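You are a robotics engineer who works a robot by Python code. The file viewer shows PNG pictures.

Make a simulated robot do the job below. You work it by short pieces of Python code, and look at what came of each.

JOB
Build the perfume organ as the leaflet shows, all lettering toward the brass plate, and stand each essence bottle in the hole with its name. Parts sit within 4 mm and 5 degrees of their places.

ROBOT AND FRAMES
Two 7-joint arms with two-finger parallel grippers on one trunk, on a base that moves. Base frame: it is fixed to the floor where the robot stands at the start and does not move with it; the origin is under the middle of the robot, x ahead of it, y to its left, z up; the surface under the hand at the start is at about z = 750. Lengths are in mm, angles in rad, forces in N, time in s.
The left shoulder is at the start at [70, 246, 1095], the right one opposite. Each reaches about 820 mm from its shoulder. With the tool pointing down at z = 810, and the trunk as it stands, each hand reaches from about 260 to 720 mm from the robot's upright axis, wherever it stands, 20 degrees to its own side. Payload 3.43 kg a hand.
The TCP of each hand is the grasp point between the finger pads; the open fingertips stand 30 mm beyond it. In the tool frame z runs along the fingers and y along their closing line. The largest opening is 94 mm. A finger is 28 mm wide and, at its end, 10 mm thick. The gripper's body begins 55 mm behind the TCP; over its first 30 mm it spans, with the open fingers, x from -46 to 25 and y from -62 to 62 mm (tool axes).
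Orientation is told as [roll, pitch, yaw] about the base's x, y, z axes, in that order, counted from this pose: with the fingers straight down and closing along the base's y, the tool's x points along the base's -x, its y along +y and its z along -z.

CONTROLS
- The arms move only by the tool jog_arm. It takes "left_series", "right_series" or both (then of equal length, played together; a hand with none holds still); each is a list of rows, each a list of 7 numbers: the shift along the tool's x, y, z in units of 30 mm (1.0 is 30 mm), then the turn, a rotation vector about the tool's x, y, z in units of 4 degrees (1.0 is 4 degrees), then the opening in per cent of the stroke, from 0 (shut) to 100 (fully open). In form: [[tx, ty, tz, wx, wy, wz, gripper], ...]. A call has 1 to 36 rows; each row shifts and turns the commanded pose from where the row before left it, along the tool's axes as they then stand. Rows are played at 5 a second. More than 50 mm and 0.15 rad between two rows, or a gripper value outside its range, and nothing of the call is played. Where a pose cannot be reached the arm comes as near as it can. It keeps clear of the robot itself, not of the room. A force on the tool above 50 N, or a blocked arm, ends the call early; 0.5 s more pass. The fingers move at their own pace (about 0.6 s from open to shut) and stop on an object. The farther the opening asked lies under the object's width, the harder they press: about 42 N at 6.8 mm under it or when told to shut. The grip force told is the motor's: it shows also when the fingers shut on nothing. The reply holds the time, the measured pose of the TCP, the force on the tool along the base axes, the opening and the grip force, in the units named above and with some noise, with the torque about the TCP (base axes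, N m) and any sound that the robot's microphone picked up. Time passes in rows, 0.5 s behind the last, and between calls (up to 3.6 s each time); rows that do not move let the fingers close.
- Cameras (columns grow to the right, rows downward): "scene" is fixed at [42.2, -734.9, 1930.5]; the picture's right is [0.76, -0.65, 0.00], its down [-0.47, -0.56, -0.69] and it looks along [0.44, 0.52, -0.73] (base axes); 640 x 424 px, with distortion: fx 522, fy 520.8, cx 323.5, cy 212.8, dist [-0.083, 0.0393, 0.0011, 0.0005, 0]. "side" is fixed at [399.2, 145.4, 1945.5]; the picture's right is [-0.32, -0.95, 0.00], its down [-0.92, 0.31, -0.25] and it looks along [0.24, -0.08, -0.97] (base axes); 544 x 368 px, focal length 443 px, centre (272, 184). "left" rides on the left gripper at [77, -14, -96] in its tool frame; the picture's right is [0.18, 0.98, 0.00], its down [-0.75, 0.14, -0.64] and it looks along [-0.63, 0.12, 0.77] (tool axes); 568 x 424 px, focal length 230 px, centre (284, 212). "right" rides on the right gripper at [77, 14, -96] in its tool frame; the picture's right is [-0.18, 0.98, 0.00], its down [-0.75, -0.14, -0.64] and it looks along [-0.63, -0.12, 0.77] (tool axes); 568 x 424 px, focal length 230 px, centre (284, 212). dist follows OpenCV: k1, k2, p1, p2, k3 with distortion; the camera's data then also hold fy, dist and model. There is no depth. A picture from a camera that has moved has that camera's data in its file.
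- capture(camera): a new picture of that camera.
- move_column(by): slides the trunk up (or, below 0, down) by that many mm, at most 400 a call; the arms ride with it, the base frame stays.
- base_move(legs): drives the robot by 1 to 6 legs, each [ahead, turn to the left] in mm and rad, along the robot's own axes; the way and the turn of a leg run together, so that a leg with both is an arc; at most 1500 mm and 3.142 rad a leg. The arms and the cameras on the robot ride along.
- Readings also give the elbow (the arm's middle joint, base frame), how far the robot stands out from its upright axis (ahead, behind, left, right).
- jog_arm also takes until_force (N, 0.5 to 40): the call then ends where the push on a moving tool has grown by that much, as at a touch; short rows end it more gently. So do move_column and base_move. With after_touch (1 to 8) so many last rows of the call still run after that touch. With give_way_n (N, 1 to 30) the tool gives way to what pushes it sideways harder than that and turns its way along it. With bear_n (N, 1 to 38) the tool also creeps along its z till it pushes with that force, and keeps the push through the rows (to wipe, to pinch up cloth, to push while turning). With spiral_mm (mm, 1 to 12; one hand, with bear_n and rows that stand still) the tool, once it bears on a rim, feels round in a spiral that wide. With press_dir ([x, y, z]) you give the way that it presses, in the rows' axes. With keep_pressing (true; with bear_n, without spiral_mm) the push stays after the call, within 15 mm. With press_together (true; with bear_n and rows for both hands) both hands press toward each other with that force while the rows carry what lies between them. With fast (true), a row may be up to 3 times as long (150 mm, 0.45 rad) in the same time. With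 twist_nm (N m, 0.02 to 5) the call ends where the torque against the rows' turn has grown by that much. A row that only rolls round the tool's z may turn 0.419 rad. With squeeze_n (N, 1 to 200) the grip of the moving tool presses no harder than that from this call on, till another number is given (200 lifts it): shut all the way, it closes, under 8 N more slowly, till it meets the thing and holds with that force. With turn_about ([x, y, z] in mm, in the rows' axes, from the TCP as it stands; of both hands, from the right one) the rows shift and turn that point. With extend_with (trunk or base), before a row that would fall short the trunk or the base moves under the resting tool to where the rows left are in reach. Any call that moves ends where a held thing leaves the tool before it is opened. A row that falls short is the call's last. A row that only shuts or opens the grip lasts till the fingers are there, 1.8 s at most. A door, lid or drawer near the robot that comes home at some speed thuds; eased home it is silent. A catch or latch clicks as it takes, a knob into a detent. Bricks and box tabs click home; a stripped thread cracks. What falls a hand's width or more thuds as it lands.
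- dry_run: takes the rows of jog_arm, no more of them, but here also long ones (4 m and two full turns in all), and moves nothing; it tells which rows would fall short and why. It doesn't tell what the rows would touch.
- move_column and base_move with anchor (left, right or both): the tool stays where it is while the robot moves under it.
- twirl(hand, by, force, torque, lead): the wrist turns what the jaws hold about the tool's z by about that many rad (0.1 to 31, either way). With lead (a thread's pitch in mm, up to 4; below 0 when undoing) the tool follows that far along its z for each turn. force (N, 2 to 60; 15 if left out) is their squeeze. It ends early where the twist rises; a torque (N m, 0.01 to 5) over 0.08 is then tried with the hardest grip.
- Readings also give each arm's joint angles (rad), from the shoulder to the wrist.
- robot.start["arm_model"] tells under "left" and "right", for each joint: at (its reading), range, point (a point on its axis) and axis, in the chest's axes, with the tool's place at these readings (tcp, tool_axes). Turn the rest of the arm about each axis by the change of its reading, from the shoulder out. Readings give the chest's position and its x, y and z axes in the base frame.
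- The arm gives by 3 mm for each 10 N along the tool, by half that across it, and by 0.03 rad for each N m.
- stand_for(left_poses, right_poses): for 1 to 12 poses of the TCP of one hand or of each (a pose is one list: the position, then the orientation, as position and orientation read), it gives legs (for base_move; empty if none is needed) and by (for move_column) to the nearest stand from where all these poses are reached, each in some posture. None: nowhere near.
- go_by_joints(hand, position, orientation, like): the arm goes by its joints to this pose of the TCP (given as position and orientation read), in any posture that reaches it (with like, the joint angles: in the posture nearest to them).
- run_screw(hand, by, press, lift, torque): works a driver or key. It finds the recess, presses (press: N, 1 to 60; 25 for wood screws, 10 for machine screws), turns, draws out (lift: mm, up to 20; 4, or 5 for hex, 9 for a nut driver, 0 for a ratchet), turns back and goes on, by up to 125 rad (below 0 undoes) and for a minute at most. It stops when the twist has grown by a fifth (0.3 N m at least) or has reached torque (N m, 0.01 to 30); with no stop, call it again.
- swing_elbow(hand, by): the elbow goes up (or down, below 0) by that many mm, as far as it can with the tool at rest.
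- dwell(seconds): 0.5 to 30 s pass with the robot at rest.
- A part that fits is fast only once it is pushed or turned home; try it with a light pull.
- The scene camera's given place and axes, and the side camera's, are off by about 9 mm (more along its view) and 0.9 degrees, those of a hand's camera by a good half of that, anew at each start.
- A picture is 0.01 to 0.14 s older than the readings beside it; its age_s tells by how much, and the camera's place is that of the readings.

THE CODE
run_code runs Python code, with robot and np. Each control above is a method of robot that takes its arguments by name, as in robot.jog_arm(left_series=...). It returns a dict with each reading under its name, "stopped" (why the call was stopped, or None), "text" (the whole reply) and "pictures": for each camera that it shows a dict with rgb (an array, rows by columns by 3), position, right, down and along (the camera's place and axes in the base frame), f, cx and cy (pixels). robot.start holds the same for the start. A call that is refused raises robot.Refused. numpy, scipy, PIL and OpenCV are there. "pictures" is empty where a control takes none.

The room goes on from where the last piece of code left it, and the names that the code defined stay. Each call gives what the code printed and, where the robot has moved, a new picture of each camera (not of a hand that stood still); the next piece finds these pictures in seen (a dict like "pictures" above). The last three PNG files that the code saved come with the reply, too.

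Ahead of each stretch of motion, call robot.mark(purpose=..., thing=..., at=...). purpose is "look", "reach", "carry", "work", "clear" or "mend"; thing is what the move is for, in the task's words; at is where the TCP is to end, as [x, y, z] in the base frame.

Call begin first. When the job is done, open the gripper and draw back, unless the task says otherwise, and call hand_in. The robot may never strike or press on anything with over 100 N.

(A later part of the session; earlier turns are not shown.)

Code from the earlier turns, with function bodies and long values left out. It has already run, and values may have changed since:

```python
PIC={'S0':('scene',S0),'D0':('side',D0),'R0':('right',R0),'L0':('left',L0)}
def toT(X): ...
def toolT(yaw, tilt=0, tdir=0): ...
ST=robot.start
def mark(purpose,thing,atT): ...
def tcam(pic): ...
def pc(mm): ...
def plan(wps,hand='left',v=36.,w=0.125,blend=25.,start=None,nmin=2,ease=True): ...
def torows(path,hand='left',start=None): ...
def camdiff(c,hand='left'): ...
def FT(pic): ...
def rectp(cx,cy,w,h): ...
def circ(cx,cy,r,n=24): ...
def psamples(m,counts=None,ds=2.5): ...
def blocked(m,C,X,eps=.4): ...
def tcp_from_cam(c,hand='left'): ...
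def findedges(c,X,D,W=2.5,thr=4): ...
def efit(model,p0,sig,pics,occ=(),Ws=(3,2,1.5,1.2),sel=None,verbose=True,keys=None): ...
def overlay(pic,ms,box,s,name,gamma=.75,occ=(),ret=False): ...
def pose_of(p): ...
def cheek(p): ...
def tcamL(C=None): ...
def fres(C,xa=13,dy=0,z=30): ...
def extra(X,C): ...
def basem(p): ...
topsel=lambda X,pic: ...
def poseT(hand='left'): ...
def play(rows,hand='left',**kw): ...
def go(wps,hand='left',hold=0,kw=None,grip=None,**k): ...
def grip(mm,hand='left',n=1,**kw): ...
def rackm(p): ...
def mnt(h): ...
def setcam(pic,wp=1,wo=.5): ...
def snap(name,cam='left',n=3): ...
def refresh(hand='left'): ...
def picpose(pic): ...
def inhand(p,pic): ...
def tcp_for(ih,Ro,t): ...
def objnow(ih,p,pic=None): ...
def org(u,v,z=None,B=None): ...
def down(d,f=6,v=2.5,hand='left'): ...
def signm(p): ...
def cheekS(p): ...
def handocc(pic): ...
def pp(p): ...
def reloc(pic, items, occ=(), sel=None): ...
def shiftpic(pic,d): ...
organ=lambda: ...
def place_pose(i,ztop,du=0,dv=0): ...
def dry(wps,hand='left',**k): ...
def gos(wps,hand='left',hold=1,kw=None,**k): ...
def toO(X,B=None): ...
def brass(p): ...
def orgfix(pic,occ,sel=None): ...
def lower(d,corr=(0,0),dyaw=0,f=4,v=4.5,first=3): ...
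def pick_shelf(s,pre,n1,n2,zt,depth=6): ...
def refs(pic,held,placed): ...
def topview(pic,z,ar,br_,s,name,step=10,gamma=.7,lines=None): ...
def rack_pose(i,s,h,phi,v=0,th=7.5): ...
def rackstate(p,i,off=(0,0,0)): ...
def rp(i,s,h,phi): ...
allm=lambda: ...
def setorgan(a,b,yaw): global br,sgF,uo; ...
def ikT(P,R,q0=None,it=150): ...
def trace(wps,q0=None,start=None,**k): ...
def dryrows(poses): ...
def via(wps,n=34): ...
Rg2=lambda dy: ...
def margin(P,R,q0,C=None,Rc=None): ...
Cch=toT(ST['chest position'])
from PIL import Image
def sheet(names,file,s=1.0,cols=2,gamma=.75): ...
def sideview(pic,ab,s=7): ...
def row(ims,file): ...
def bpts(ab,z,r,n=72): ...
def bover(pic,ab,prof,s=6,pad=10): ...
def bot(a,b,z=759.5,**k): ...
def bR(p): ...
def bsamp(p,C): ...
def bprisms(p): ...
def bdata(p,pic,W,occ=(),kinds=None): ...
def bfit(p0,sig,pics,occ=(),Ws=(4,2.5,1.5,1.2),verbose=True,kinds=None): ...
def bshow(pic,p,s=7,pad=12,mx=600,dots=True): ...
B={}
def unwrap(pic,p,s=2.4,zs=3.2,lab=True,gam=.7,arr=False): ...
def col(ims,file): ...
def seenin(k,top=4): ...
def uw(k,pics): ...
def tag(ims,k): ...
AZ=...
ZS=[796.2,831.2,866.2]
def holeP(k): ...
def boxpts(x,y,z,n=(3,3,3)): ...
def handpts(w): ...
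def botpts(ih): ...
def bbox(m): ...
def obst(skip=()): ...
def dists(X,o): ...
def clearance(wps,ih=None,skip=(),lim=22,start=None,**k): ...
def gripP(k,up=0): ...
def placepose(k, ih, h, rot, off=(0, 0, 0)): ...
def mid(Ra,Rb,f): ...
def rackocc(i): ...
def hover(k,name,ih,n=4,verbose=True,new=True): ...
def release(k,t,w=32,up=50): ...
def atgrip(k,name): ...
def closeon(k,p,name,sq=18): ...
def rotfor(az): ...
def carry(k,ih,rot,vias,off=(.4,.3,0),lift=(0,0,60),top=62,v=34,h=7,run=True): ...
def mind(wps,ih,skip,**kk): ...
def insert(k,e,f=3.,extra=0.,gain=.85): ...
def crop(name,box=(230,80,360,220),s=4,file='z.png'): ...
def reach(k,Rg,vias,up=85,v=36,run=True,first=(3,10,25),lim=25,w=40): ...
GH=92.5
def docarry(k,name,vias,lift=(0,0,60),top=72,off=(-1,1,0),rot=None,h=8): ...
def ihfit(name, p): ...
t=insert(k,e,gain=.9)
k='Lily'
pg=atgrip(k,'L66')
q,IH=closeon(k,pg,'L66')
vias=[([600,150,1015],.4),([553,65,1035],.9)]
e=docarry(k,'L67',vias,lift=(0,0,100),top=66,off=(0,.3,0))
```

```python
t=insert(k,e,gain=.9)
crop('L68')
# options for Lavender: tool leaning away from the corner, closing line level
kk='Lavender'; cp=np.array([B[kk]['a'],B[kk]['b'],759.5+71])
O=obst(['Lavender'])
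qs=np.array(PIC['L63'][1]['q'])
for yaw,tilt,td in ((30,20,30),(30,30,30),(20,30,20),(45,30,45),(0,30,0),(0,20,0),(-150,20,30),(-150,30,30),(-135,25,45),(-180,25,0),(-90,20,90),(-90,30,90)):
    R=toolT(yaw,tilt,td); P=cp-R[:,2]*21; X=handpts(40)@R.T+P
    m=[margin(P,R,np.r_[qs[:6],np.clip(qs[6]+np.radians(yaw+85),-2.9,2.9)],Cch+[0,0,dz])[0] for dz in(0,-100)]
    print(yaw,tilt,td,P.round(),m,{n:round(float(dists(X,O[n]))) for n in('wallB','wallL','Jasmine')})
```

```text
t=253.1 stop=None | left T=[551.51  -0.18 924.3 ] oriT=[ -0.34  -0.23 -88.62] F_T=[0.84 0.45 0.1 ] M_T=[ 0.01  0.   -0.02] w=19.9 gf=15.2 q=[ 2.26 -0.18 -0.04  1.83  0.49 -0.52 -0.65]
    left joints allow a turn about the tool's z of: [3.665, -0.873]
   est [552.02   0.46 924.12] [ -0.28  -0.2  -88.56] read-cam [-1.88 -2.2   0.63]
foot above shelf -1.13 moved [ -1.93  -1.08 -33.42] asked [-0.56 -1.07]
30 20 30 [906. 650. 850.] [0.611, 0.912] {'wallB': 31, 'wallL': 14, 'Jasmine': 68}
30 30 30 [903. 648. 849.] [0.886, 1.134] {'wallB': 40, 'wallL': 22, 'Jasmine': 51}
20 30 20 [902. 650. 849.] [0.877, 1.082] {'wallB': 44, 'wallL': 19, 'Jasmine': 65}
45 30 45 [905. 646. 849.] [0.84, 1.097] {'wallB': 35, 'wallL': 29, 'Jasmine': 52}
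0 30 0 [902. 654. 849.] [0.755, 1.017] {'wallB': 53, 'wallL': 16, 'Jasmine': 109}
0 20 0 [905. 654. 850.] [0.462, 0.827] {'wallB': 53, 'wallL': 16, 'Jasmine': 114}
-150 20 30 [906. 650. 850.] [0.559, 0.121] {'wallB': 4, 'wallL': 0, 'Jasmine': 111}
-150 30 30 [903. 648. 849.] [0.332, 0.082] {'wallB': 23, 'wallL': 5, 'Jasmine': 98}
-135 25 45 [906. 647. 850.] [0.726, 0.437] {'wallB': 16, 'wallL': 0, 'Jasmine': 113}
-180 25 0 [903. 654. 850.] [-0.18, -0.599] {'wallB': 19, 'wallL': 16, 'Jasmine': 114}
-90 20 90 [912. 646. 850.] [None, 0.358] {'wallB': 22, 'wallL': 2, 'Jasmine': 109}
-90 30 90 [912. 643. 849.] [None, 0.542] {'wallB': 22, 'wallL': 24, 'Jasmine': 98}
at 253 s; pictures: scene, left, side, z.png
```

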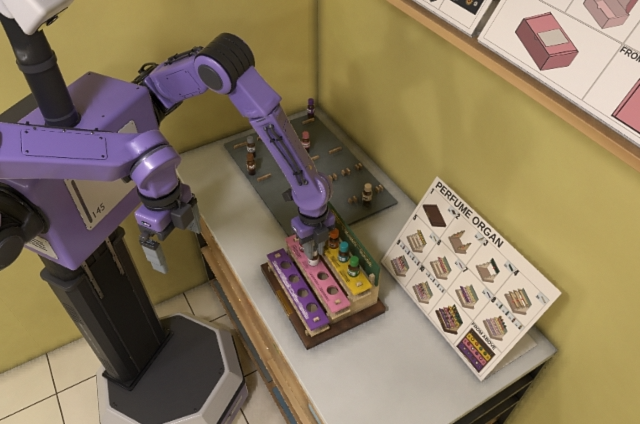

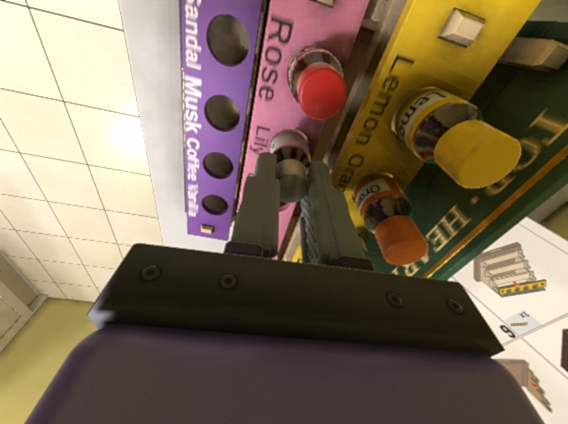

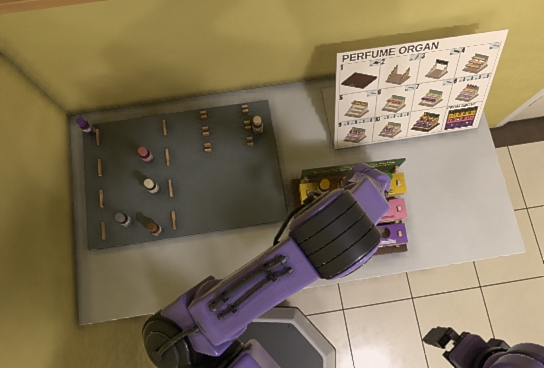

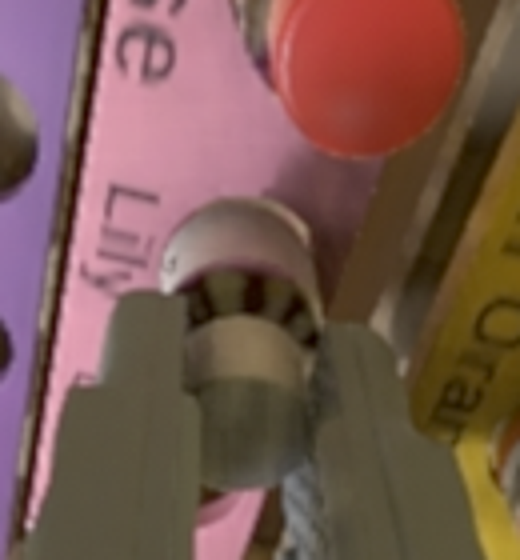

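```python
P0,R0=poseT()
def lavposes(yaw,tilt,td,rot,dep=21,zc=71):
    Rg=toolT(yaw,tilt,td); cp=np.array([B[kk]['a'],B[kk]['b'],759.5+zc]); Pg=cp-Rg[:,2]*dep
    ih=(Rg.T,Rg.T@(np.array([B[kk]['a'],B[kk]['b'],759.5])-Pg)); Ph,Rh=placepose(kk,ih,8,rot); return Pg,Rg,ih,Ph,Rh
def seq(wps,n=35):
    for v,w in((60,.2),(80,.25),(110,.35),(150,.45),(200,.6)):
        pa=plan(wps,v=v,w=w,blend=0,ease=False)
        if len(pa)<=n: return pa
for yaw,tilt,td in((30,28,30),(20,28,20),(10,28,10),(0,28,0),(-135,38,45)):
    Pg,Rg,ih,Ph,Rh=lavposes(yaw,tilt,td,13.4)
    wps=[(P0+[0,0,60],R0,40),([620,200,1030],mid(R0,Rg,.3),40),([780,480,980],mid(R0,Rg,.85),40),(Pg-Rg[:,2]*80,Rg,40),(Pg,Rg,40),(Pg+[-5,-5,60],Rg,40),([800,480,1010],mid(Rg,Rh,.2),40),([640,200,1040],mid(Rg,Rh,.6),40),([550,30,1040],Rh,40),(Ph+[0,0,66],Rh,40),(Ph-[0,0,34],Rh,40)]
    pa=seq(wps); r=robot.dry_run(left_series=torows(pa)); print(yaw,tilt,td,len(pa),r['text'][:700]); print()
    if 'every row' not in r['text']:
        import re
        m=re.search(r'rows? (\d+)',r['text'])
        if m: j=int(m.group(1)); print('   at',pa[j-1][0].round())
```

```text
30 28 30 32 left hand would fall short: row 25 (row 25: the arm would meet the robot's body; short by 20.0 mm and 0.0 rad; another posture of the arm reaches the last pose; with extend_with the robot looks for a place from which the rows are in reach)

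   at [ 654.  225. 1037.]
20 28 20 31 every row is in reach

10 28 10 31 every row is in reach

0 28 0 32 every row is in reach

-135 38 45 31 every row is in reach
at 253 s; pictures: scene, side
```

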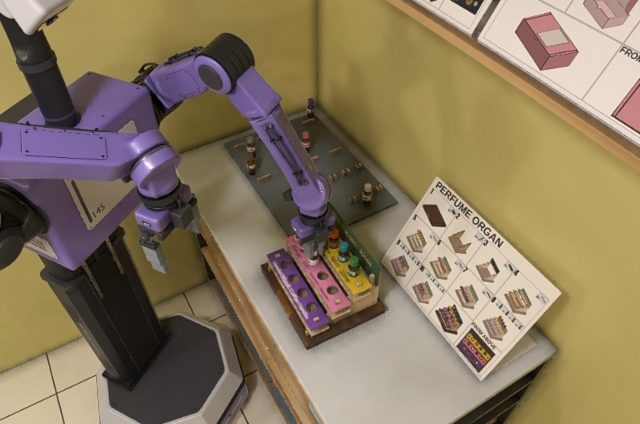

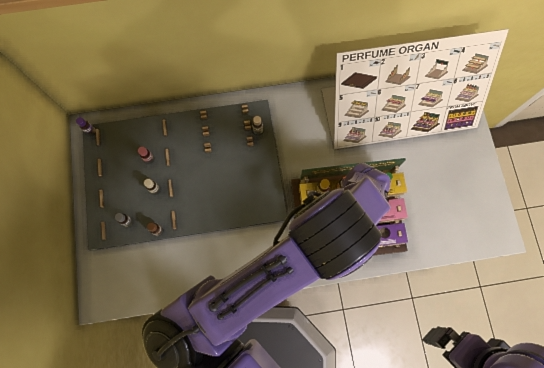

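```python
topview('L57',752,(780,1000),(600,740),4,'a.png',step=10)
Pg,Rg,ih,Ph,Rh=lavposes(27,28,27,13.4,dep=23)
st=(P0+[0,0,45],R0)
wr=[(st[0]+[0,20,30],R0,36),([640,200,1020],mid(R0,Rg,.3),40),([780,490,985],mid(R0,Rg,.85),40),(Pg-Rg[:,2]*90,Rg,40),(Pg-Rg[:,2]*40,Rg,40),(Pg,Rg,40)]
clearance(wr,start=st,v=36,blend=18,lim=45)
wc=[(Pg+[-4,-5,50],Rg,None),([840,540,985],mid(Rg,Rh,.1),None),([740,260,1065],mid(Rg,Rh,.5),None),([625,45,1072],mid(Rg,Rh,.9),None),(Ph+[-3,2,85],Rh,None),(Ph+[0,0,35],Rh,None),(Ph,Rh,None)]
B0=dict(B); B['Lily']=bot(*holeP('Lily')[:2],ZS[1])
clearance(wc,ih,skip=[kk],start=(Pg,Rg),v=34,blend=18,lim=30); B=B0
pa=seq([(st[0],R0,40)]+wr+wc+[(Ph-[0,0,34],Rh,None)]); print(len(pa),robot.dry_run(left_series=torows(pa))['text'])
```

```text
rows 25 near: {'Lavender': (8.3, 26.8), 'wallL': (19.8, 26.8), 'Orange': (22.0, 2.0), 'Lemon': (26.1, 2.8), 'Rose': (39.1, 0.0), 'wallB': (42.2, 26.8), 'sign': (44.3, 4.8)}
rows 31 near: {'rack1': (8.0, 31.0), 'rack2': (12.4, 30.0), 'Orange': (17.7, 26.5), 'wallL': (19.8, 0.0), 'Lily': (22.0, 30.0), 'Mint': (22.2, 31.0), 'Lemon': (25.7, 25.2)}
32 left hand would fall short: row 25 (row 25: the arm would meet the robot's body; short by 49.0 mm and 0.017 rad; another posture of the arm reaches the last pose; with extend_with the robot looks for a place from which the rows are in reach)
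at 253 s; pictures: scene, side, a.png
```

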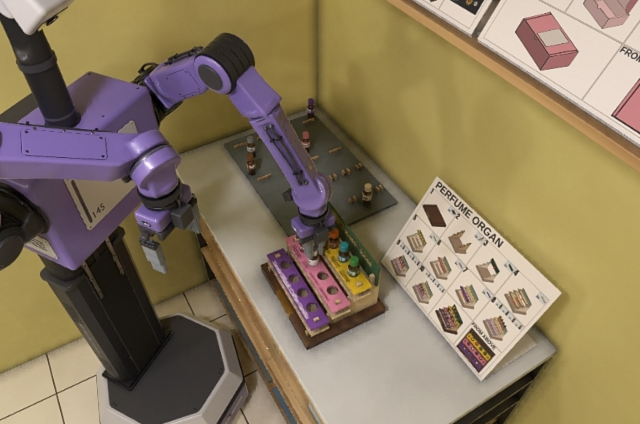

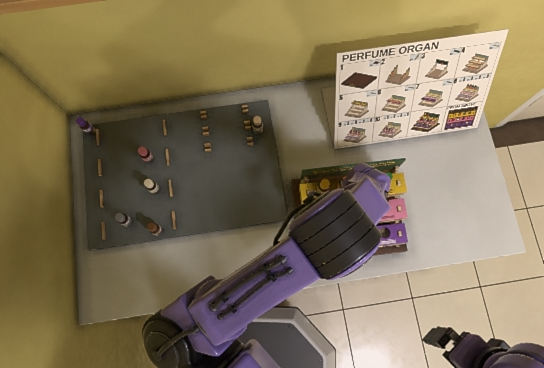

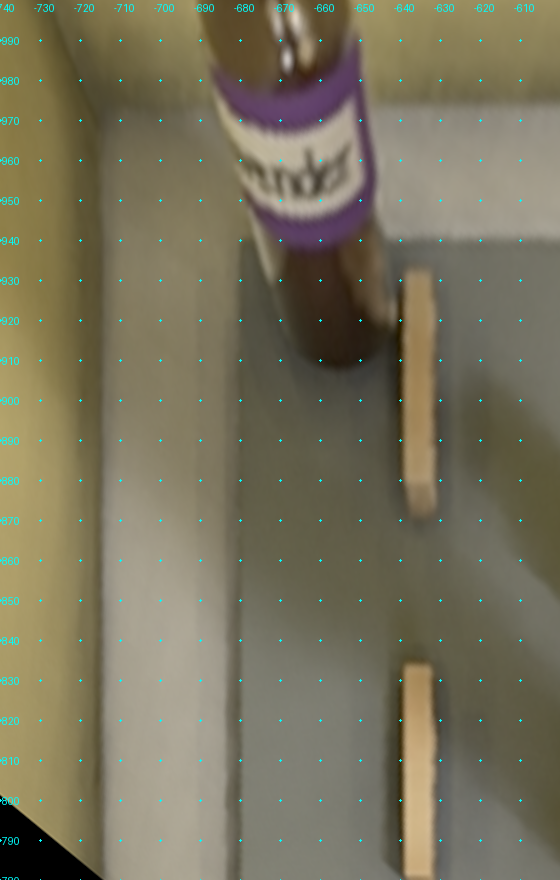

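```python
print(pa[23][0].round(),pa[24][0].round(),pa[25][0].round())
import re
def test(wps):
    pa=seq(wps); tx=robot.dry_run(left_series=torows(pa))['text']
    m=re.search(r'rows? (\d+)',tx); return tx[:150]+('' if 'every row' in tx else ' @'+str(pa[int(m.group(1))-1][0].round()))
for yaw,tilt in((27,28),(27,22),(22,24)):
    Pg,Rg,ih,Ph,Rh=lavposes(yaw,tilt,yaw,13.4,dep=23)
    wr=[([640,200,1020],mid(R0,Rg,.3),40),([780,490,985],mid(R0,Rg,.85),40),(Pg-Rg[:,2]*90,Rg,40),(Pg,Rg,40)]
    X=handpts(40)@Rg.T+Pg; print(yaw,tilt,'max b',X[:,1].max().round(),'max a',X[:,0].max().round())
    for name,vs in (('far',[([860,540,985],.1),([800,260,1050],.5),([670,30,1068],.9)]),('mid',[([840,540,985],.1),([740,260,1030],.5),([640,60,1062],.9)]),('front',[([820,500,975],.1),([680,230,1000],.5),([560,110,1025],.9),([545,30,1032],1)])):
        wc=[(Pg+[-4,-5,50],Rg,None)]+[(p,mid(Rg,Rh,f),None) for p,f in vs]+[(Ph+[-3,2,85 if name!='front' else 66],Rh,None),(Ph,Rh,None)]
        print('  ',name,test([(st[0],R0,40)]+wr+wc+[(Ph-[0,0,34],Rh,None)]))
```

```text
[ 728.  237. 1066.] [ 700.  185. 1067.] [ 672.  133. 1069.]
27 28 max b 698.0 max a 940.0
   far every row is in reach
   mid every row is in reach
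   front every row is in reach
27 22 max b 703.0 max a 946.0
   far every row is in reach
   mid every row is in reach
   front every row is in reach
22 24 max b 702.0 max a 940.0
   far every row is in reach
   mid every row is in reach
   front every row is in reach
at 253 s; pictures: scene, side
```

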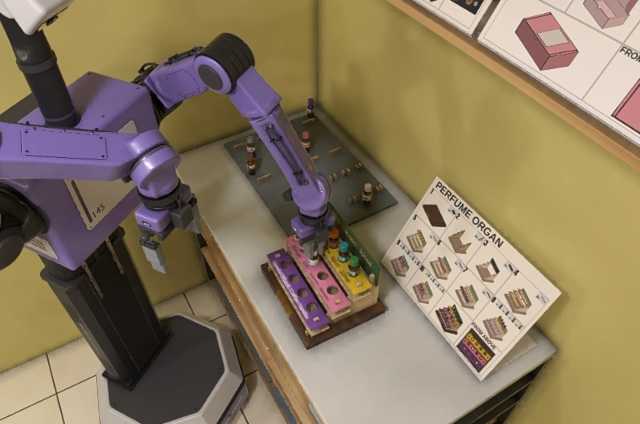

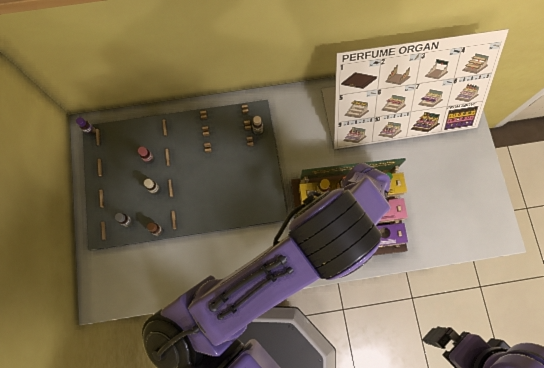

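```python
release(k,t,w=29,up=45)
k='Lavender'
Pg,Rg,ih,Ph,Rh=lavposes(27,28,27,13.4,dep=23)
P,R=poseT()
wr=[(P+[-2,15,32],R,36),([640,200,1020],mid(R,Rg,.3),40),([780,490,990],mid(R,Rg,.85),40),(Pg-Rg[:,2]*100,Rg,40),(Pg-Rg[:,2]*50,Rg,40)]
clearance(wr,v=36,blend=18,lim=45)
mark('reach','Lavender bottle',Pg)
gos(wr,v=36,blend=18,hold=0); print('elbow',toT(np.array(ST['left_elbow'])))
pg=atgrip(k,'L69')
snap('S17','scene',5); snap('D8','side',5)
row([Image.fromarray(np.asarray(PIC['S17'][1]['rgb']).astype(np.uint8)).crop((240,30,360,150)).resize((720,720),Image.BICUBIC),Image.fromarray(np.asarray(PIC['D8'][1]['rgb']).astype(np.uint8)).crop((30,85,150,205)).resize((720,720),Image.BICUBIC)],'z.png')
```

```text
t=254.9 stop=None | left T=[553.31  -0.58 969.9 ] oriT=[ -0.34  -0.23 -88.62] F_T=[-0.1  -0.02 -0.4 ] M_T=[ 0.01 -0.03 -0.05] w=31.7 gf=0.1 q=[ 2.39 -0.18 -0.04  1.88  0.49 -0.62 -0.61]
    left joints allow a turn about the tool's z of: [3.665, -0.698]
   est [553.33  -0.59 969.82] [ -0.32  -0.24 -88.56] read-cam [-0.18  0.03  0.24]
rows 24 near: {'Orange': (20.1, 1.2), 'Lemon': (28.6, 3.0), 'Lily': (30.2, 0.0), 'wallL': (30.4, 24.0), 'Lavender': (34.9, 24.0), 'Mint': (36.0, 0.0), 'Rose': (42.0, 0.0)}
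dry 24 every row is in reach
t=260.3 stop=None | left T=[880.65 637.7  894.5 ] oriT=[ -0.23 -27.62  26.95] F_T=[-0.51  0.62 -0.1 ] M_T=[-0.01  0.01  0.03] w=39.7 gf=0.1 q=[ 2.52  1.21 -1.09  1.18  0.67 -0.27 -0.41]
    left joints allow a turn about the tool's z of: [3.142, -3.665]
   est [880.73 637.42 894.04] [ -0.26 -27.7   27.02] read-cam [-0.29  0.81  1.39]
elbow [ 608.19  461.78 1300.3 ]
a=912.13(0.11) b=653.95(0.09) | [('L69', 118, 0.19)]
cap top in tool [-5.55  0.76 65.75] tool tilt [23.84 11.87]
at 260 s; pictures: scene, left, side, o.png, z.png
```

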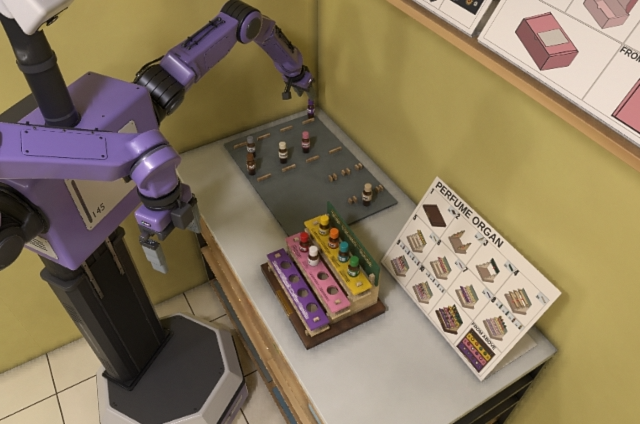

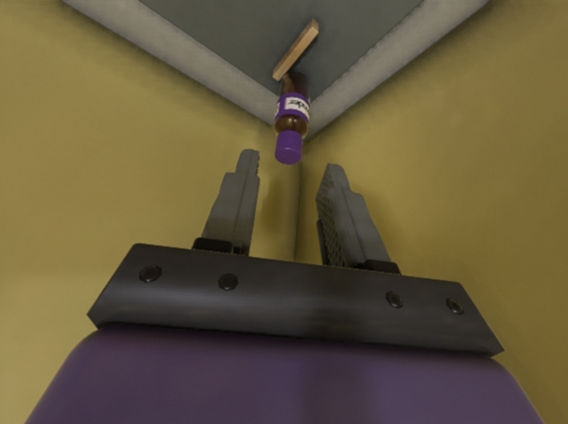

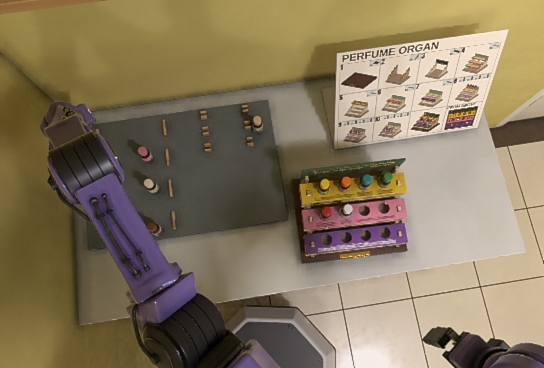

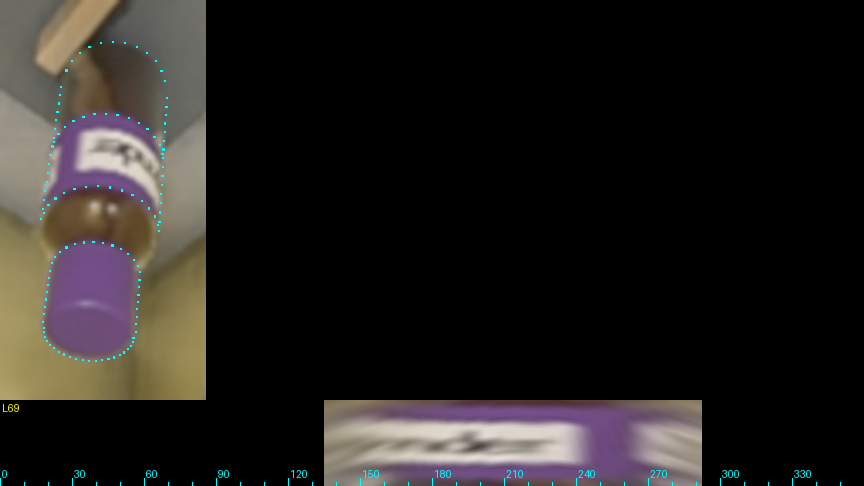

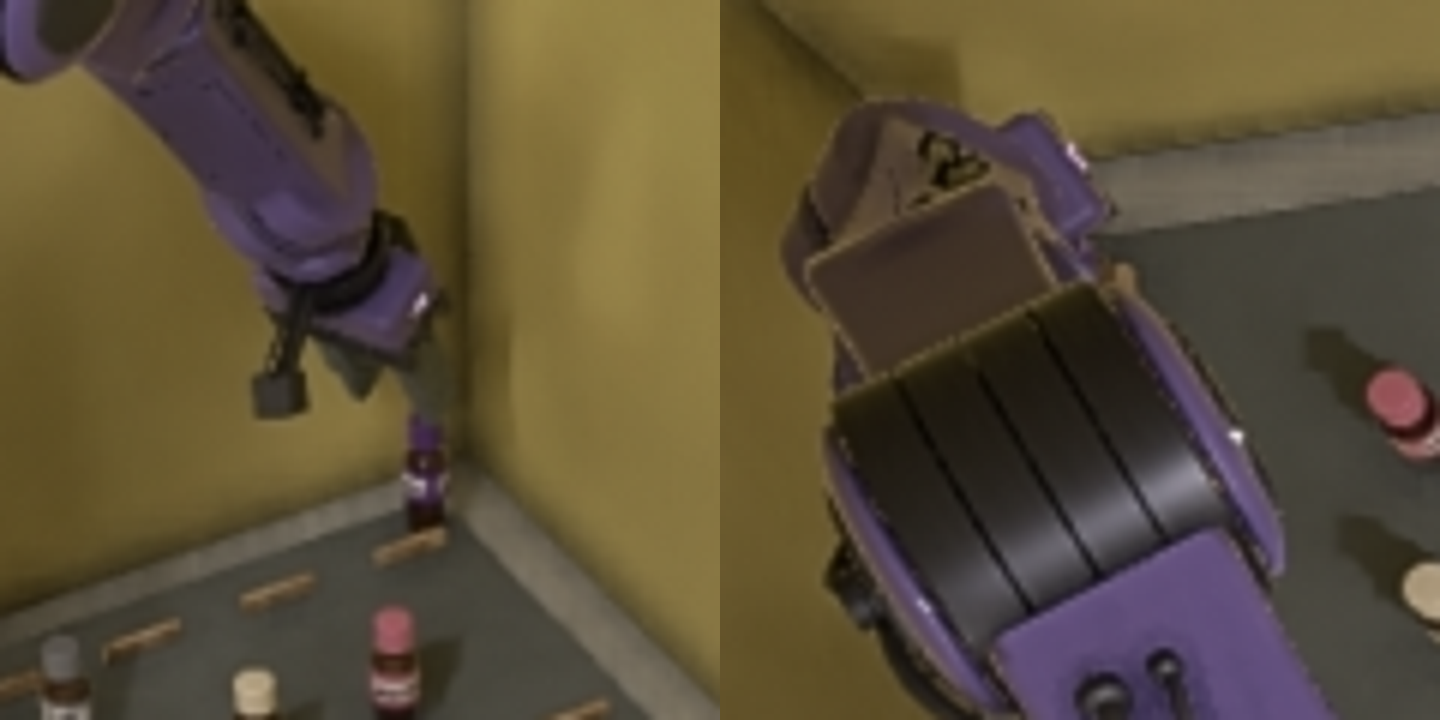

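```python
B[k]=bot(912.1,653.8); AZ[k]=164
P,R=poseT(); Pg=np.array([912.1,653.8,759.5+71])-R[:,2]*23
go([(Pg,R,40)],v=5,blend=0,ease=False,kw=dict(until_force=4))
pg=atgrip(k,'L70')
P,R=picpose('L70'); print('cap middle in tool',R.T@(np.array([pg['a'],pg['b'],759.5+71])-P))
```

```text
t=262.8 stop=None | left T=[902.48 650.05 850.6 ] oriT=[ -0.23 -27.67  26.89] F_T=[ 1.06 -0.83 -0.1 ] M_T=[-0.02 -0.   -0.01] w=39.7 gf=0.0 q=[ 2.02  1.4  -0.55  0.88  0.39 -0.34 -0.14]
    left joints allow a turn about the tool's z of: [3.316, -3.491]
   est [902.82 649.77 850.54] [ -0.17 -27.71  26.92] read-cam [-1.08  0.76  0.1 ]
a=913.32(0.09) b=653.51(0.08) | [('L70', 115, 0.29)]
cap top in tool [-4.14 -1.38 15.9 ] tool tilt [23.83 11.92]
cap middle in tool [-0.47 -1.36 22.89]
at 263 s; pictures: scene, left, side, o.png
```

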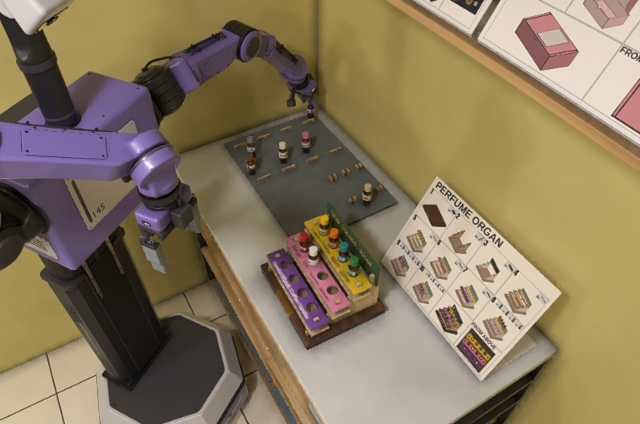

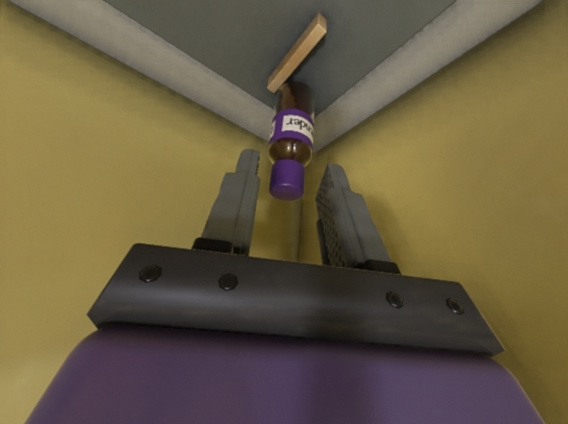

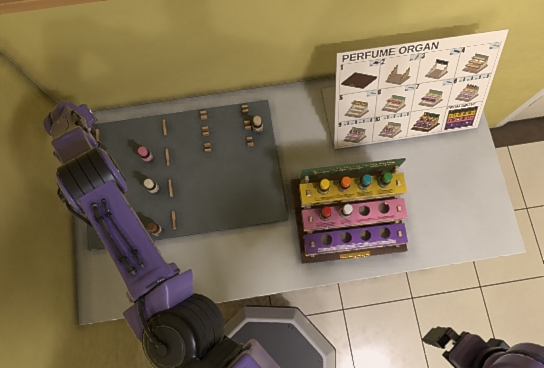

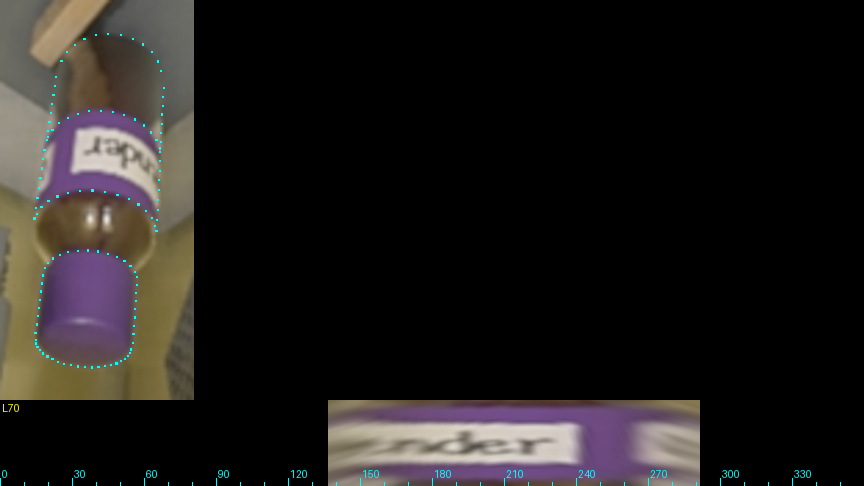

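```python
def closeon(k,p,name,sq=18):
    P,R=picpose(name); e=R.T@(np.array([p['a'],p['b'],p['z']+71])-P)
    dx=e[0] if abs(e[0])>2.5 else 0; dy=e[1] if abs(e[1])>1.0 else 0
    play([[dx*.8/30,dy*.8/30,0,0,0,0,pc(30)]]+([[0,0,0,0,0,0,pc(26)]] if dy or dx else [])+[[0,0,0,0,0,0,0]],squeeze_n=sq)
    assert 18<ST['left_grip_width']<24.5,'grip'
    snap(name+'g'); return ihfit(name+'g',p)
q,IH=closeon(k,pg,'L70',sq=22); AZ[k]=163; print(q['a'],q['b'],q['rx'],q['ry'])
bshow('L70g',q).save('o.png')
vias=[([885,615,965],.05),([855,520,1000],.15),([795,260,1052],.5),([665,30,1070],.9)]
w_=carry(k,IH,rotfor(AZ[k]),vias,lift=(-1,0,45),top=88,off=(0,0,0),run=False)
```

```text
t=264.3 stop=None | left T=[904.78 649.02 851.2 ] oriT=[  0.11 -28.07  26.89] F_T=[ 0.92 -0.05  0.9 ] M_T=[-0.03 -0.02  0.02] w=19.5 gf=19.3 q=[ 2.01  1.39 -0.54  0.88  0.38 -0.34 -0.13]
    left joints allow a turn about the tool's z of: [3.316, -3.491]
   est [904.66 649.07 850.75] [  0.11 -28.03  26.86] read-cam [ 0.4  -0.08  1.58]
in hand: bottom [33.25  0.33 85.68] axis [-27.02  -0.14] cap top [-3.96  0.13 16.1 ]
914.1763940470186 654.4422426784399 0.16792143936913945 0.2020707751348196
hover [542.73 -56.04 955.03] [ -0.16 -28.14  41.89]
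rows 32 near: {'rack1': (7.0, 32.0), 'rack2': (12.2, 31.0), 'Orange': (15.7, 27.5), 'Mint': (19.4, 27.8), 'wallL': (19.6, 1.5), 'Lily': (21.8, 31.0)}
dry 32 left hand would fall short: row 20 (row 20: the arm would meet the robot's body; short by 10.0 mm and 0.0 rad; another posture of the arm reaches the last pose; with extend_with the robot looks for a place from which the rows are in reach)
at 264 s; pictures: scene, left, side, o.png
```

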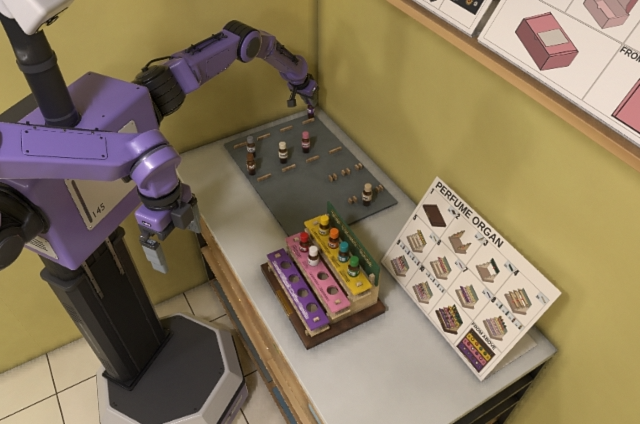

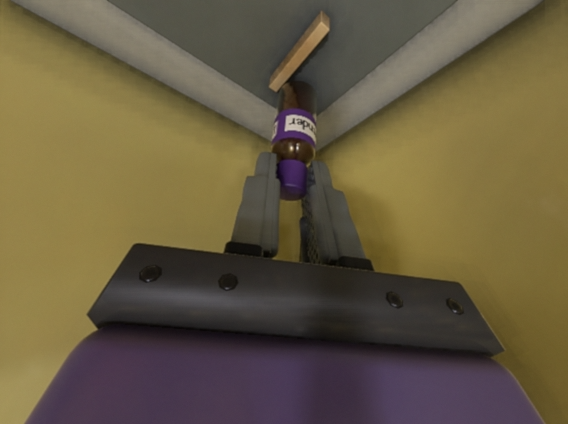

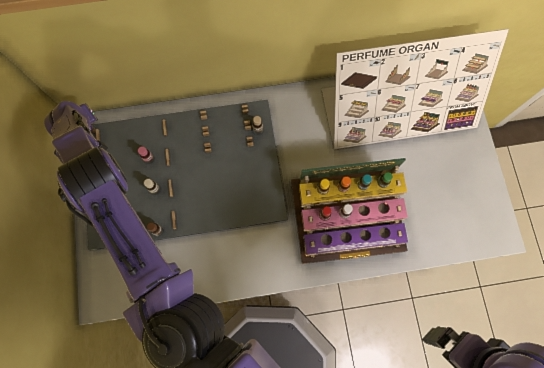

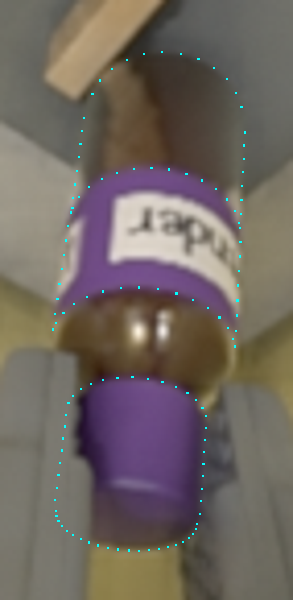

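```python
pa=plan(w_,v=34,blend=18); print([p[0].round() for p in pa[17:22]])
import io,contextlib
def trycarry(vias,lift,top,rot=None):
    rot=rotfor(AZ[k]) if rot is None else rot
    b=io.StringIO()
    with contextlib.redirect_stdout(b): w=carry(k,IH,rot,vias,lift=lift,top=top,off=(0,0,0),h=8,run=False)
    print(*[l[:200] for l in b.getvalue().split('\n')[1:]],sep='\n    '); return w
R1=[([885,615,965],.05),([820,480,985],.15),([690,230,1000],.5),([565,115,1025],.9),([538,30,1032],1)]
R2=[([885,615,965],.05),([830,500,985],.15),([740,250,1015],.5),([640,65,1064],.9)]
R3=[([885,615,965],.0),([870,520,985],.0),([830,230,1030],.1),([690,20,1068],.5)]
R4=[([885,615,965],.0),([820,480,975],.0),([700,230,975],.0),([565,120,1022],.2),([538,30,1032],.6)]
for Rr,top in((R1,68),(R2,88),(R3,88),(R4,68)): trycarry(Rr,(-1,0,45),top)
```

```text
[array([ 761.,  200., 1057.]), array([ 745.,  171., 1059.]), array([ 728.,  142., 1061.]), array([ 712.,  113., 1064.]), array([ 695.,   84., 1066.])]
rows 31 near: {'rack1': (8.0, 31.0), 'rack2': (12.4, 30.2), 'Lily': (18.2, 28.8), 'wallL': (19.6, 1.5)}
    dry 31 every row is in reach
    
rows 31 near: {'rack1': (8.0, 31.0), 'rack2': (12.3, 30.0), 'Orange': (14.9, 25.8), 'sign': (19.0, 21.8), 'Lemon': (19.2, 25.2), 'wallL': (19.6, 1.2), 'Lily': (21.7, 30.0)}
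    dry 31 left hand would fall short: row 19 (row 19: the arm would meet the robot's body; short by 33.0 mm and 0.017 rad; another posture of the arm reaches the last pose; with extend_with the robot loo
    
rows 33 near: {'rack1': (8.0, 33.0), 'rack2': (12.2, 32.0), 'Orange': (15.4, 27.8), 'Mint': (15.7, 28.0), 'wallL': (19.6, 1.5), 'Lily': (21.9, 32.0)}
    dry 33 left hand would fall short: row 23 (row 23: the arm would meet the robot's body; short by 32.0 mm and 0.017 rad; another posture of the arm reaches the last pose; with extend_with the robot loo
    
rows 31 near: {'rack1': (8.0, 31.0), 'rack2': (12.4, 30.2), 'Lily': (18.1, 28.8), 'wallL': (19.6, 1.5)}
    dry 31 every row is in reach
at 264 s; pictures: scene, side
```

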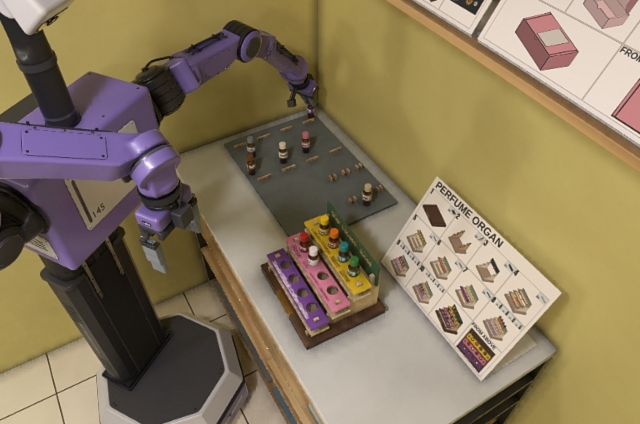

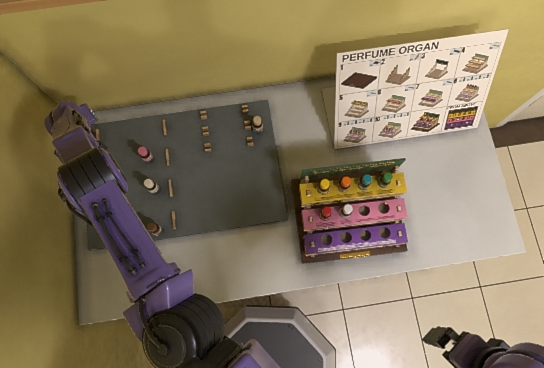

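```python
def quick(vias,top,d):
    P,R=poseT(); Ph,Rh=placepose(k,IH,8,rotfor(AZ[k]))
    wps=[(P+[-1,0,45],R,None)]+[(np.array(p)+(d if j>0 else 0),mid(R,Rh,f),None) for j,(p,f) in enumerate(vias)]+[(Ph+[-2,3,top]+d,Rh,None),(Ph+[0,0,25],Rh,None),(Ph-[0,0,34],Rh,None)]
    pa=plan(wps,v=34,blend=18); tx=robot.dry_run(left_series=torows(pa))['text']; m=re.search(r'rows? (\d+)',tx)
    return 'ok' if 'every row' in tx else 'X'+str(pa[int(m.group(1))-1][0].round())
for nm,Rr in(('R1',R1),('R4',R4)):
    print(nm,[quick(Rr,68,np.array(d)) for d in((0,0,0),(0,0,20),(20,0,0),(-20,0,0),(0,0,-20))])
```

```text
R1 ['ok', 'X[ 664.  206. 1025.]', 'X[ 674.  196. 1007.]', 'ok', 'ok']
R4 ['ok', 'ok', 'ok', 'ok', 'ok']
at 264 s; pictures: scene, side
```

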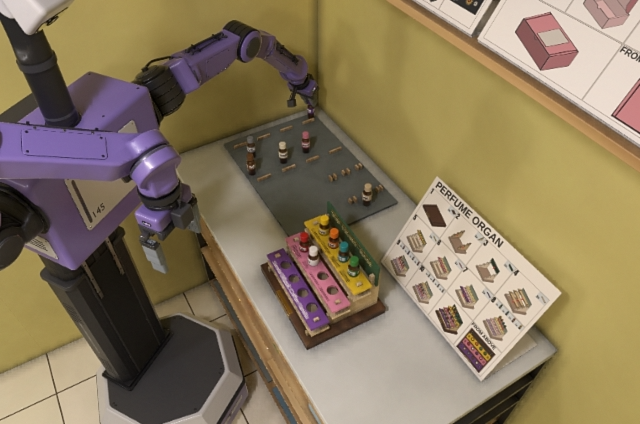

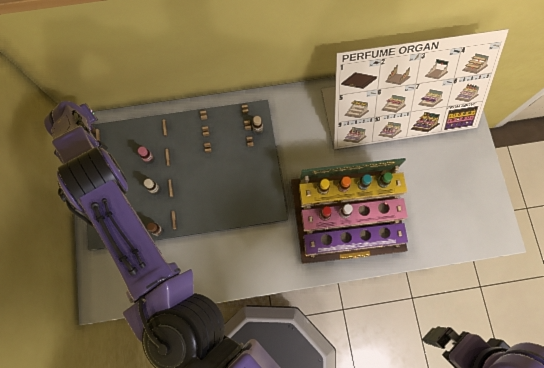

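```python
e=docarry(k,'L71',R4,lift=(-1,0,45),top=68,off=(-.5,0,0),h=9)
```

```text
hover [542.23 -56.04 957.03] [ -0.16 -28.14  41.89]
rows 31 near: {'rack1': (9.0, 31.0), 'rack2': (12.9, 30.2), 'Lily': (18.5, 28.8), 'wallL': (19.6, 1.5)}
dry 31 every row is in reach
t=271.6 stop=None | left T=[540.56 -54.8  959.9 ] oriT=[ -0.29 -28.02  41.79] F_T=[ 0.25  0.35 -1.1 ] M_T=[-0.01 -0.    0.  ] w=19.5 gf=19.7 q=[ 2.11 -0.07  0.37  1.5   1.93  1.25 -0.9 ]
    left joints allow a turn about the tool's z of: [2.094, -2.443]
   est [540.66 -55.36 959.57] [ -0.27 -28.07  41.74] read-cam [-0.4   1.87  1.01]
a=548.84(0.16) b=-48.43(0.19) rx=-0.43(0.25) ry=0.11(0.21) | [('L71', 85, 0.24)]
a=545.28(0.09) b=-22.39(0.14) yaw=-1.85(0.09) | [('L71', 110, 0.1)]
bottle-pred [-0.05 -0.33  0.  ] tilt -0.43 0.11 | hole-known [-0.37  1.    0.  ] [-0.49  0.86  0.  ] | BOTTOM-HOLE [-1.72 -0.86 11.52] local [-1.43 -0.59]
[-1.57 -0.72 11.52]
at 272 s; pictures: scene, left, side, o.png
```

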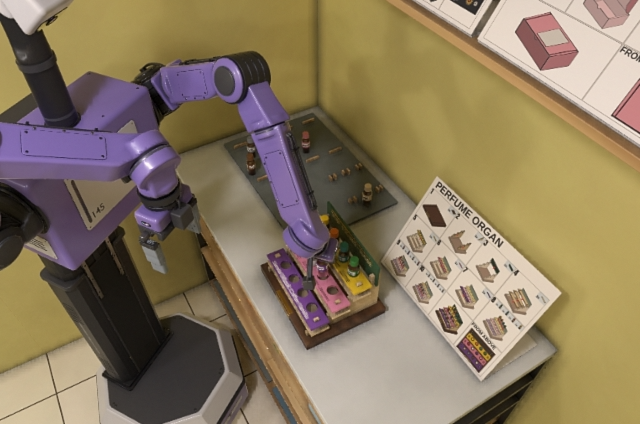

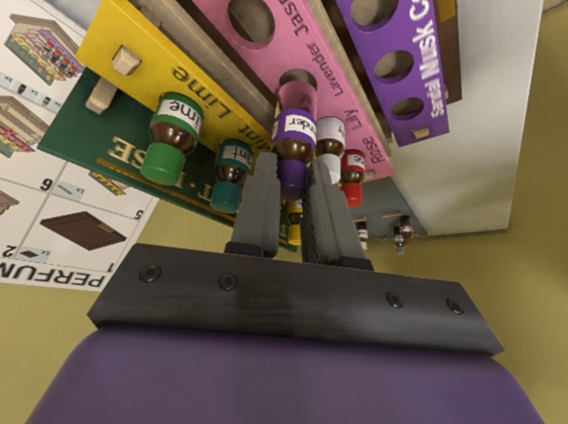

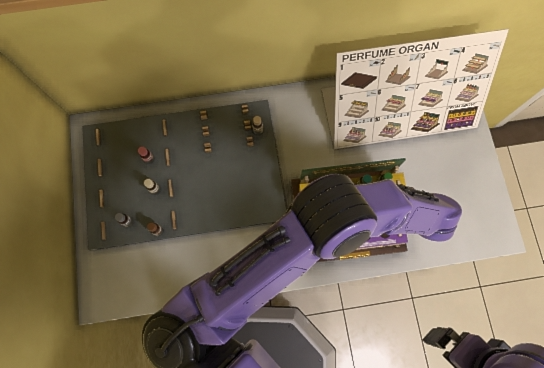

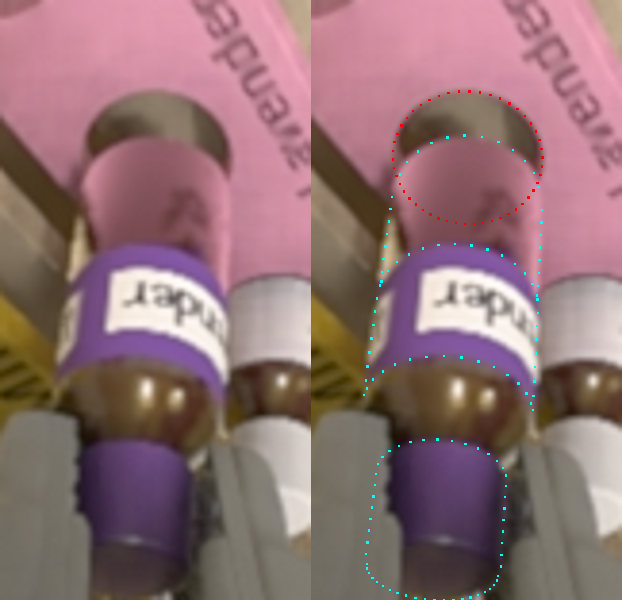

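```python
t=insert(k,np.array([-1.9,-.95,e[2]]),gain=.95)
crop('L72',box=(230,60,360,220))
```

```text
t=273.8 stop=None | left T=[542.98 -55.3  923.3 ] oriT=[ -0.29 -28.07  41.73] F_T=[-0.45  0.84 -1.2 ] M_T=[0.01 0.01 0.  ] w=19.5 gf=19.3 q=[ 2.02 -0.09  0.34  1.45  1.93  1.2  -0.86]
    left joints allow a turn about the tool's z of: [2.094, -2.618]
   est [542.92 -55.52 922.8 ] [ -0.3  -28.09  41.71] read-cam [0.14 0.74 1.65]
foot above shelf 0.35 moved [  2.26  -0.15 -36.77] asked [1.8 0.9]
at 274 s; pictures: scene, left, side, z.png
```

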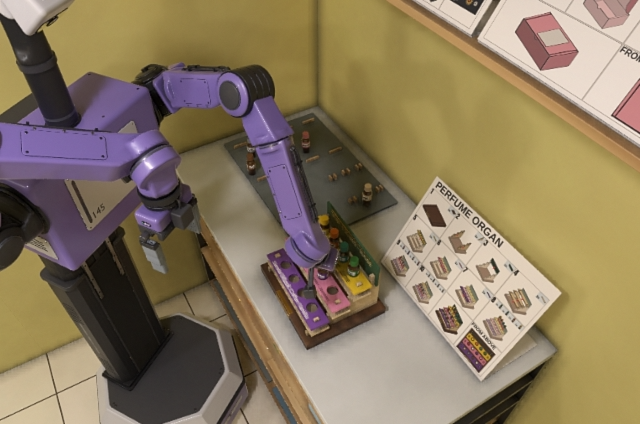

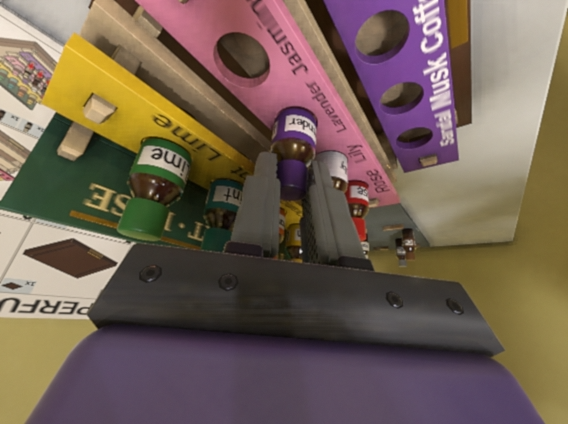

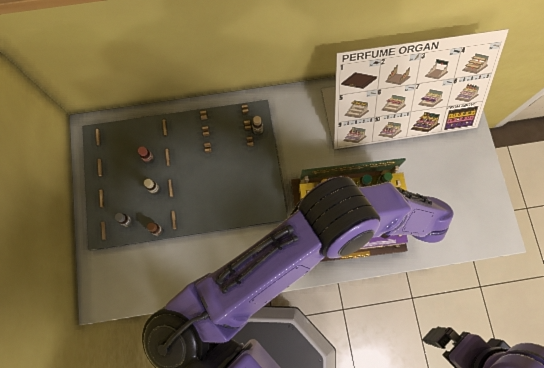

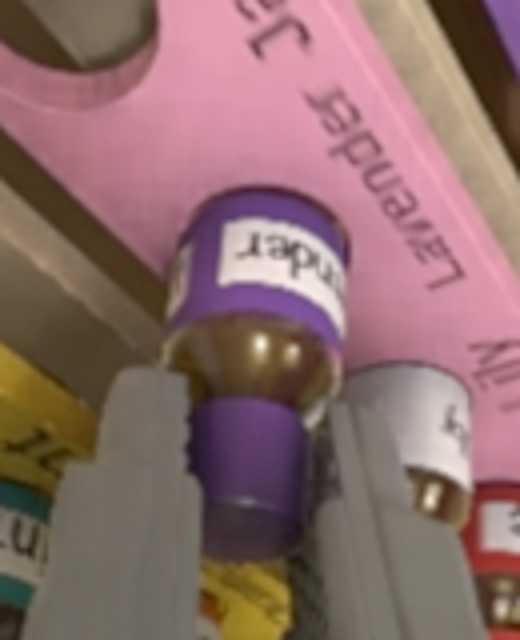

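```python
release(k,t,w=30,up=50)
k='Jasmine'; B[k]=bfit(B[k],dict(a=1,b=1),['L54','L60','L50'])
P,R=poseT()
def fine(wps,**kw):
    pa=plan(wps,**dict(dict(v=34,blend=18),**kw))
    if len(pa)>36: pa=plan(wps,v=34*len(pa)/34.,w=.125*len(pa)/34.,blend=18,ease=False)
    tx=robot.dry_run(left_series=torows(pa))['text']; m=re.search(r'rows? (\d+)',tx)
    return 'ok' if 'every row' in tx else 'X'+str(pa[int(m.group(1))-1][0].round())+tx[30:100]
for yw in(-5,15,35):
    Rg=toolT(yw); ih=(Rg.T,np.array([0,0,GH])); Ph,Rh=placepose(k,ih,8,rotfor(AZ[k]))
    wr=[(P+[-3,15,25],R,36),([570,120,1000],mid(R,Rg,.35),40),([700,290,975],mid(R,Rg,.8),40),(gripP(k,85),Rg,40),(gripP(k),Rg,40)]
    wc=[(gripP(k,100),Rg,40),([740,330,1010],mid(Rg,Rh,.35),40),([640,100,1062],mid(Rg,Rh,.8),40),([560,-50,1060],Rh,40),(Ph+[0,0,75],Rh,40),(Ph-[0,0,34],Rh,40)]
    print(yw,fine(wr),fine(wr+wc)); clearance(wr,v=36,blend=18)
```

```text
t=275.8 stop=None | left T=[543.7  -54.78 972.5 ] oriT=[ -0.23 -28.07  42.07] F_T=[0.3  0.05 0.  ] M_T=[ 0.   -0.02  0.01] w=32.7 gf=0.0 q=[ 2.15 -0.07  0.36  1.52  1.96  1.26 -0.93]
    left joints allow a turn about the tool's z of: [2.094, -2.443]
   est [543.79 -55.2  972.26] [ -0.25 -28.12  42.11] read-cam [-0.3   1.37  0.71]
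a=802.89(0.05) b=494.82(0.05) | [('L54', 99, 0.26), ('L60', 111, 0.19), ('L50', 97, 0.4)]
-5 X[797. 482. 939.]w 20, 21 (row 20: joint 7 at its end (1 is at the shoulder); short by  X[799. 487. 938.]w 13, 16, 17, 23, 24, 25, 26, 27, 28, 29, 30, 31 (row 13: joint 7 at i
rows 23 near: {'Jasmine': (8.8, 23.0), 'Mint': (19.0, 0.0)}
15 ok X[ 661.  147. 1051.]w 25 (row 25: joint 7 at its end (1 is at the shoulder); short by 20.0
rows 23 near: {'Jasmine': (8.8, 23.0), 'Mint': (19.0, 0.0)}
35 ok ok
rows 23 near: {'Jasmine': (8.8, 23.0), 'Mint': (19.0, 0.0)}
at 276 s; pictures: scene, left, side
```

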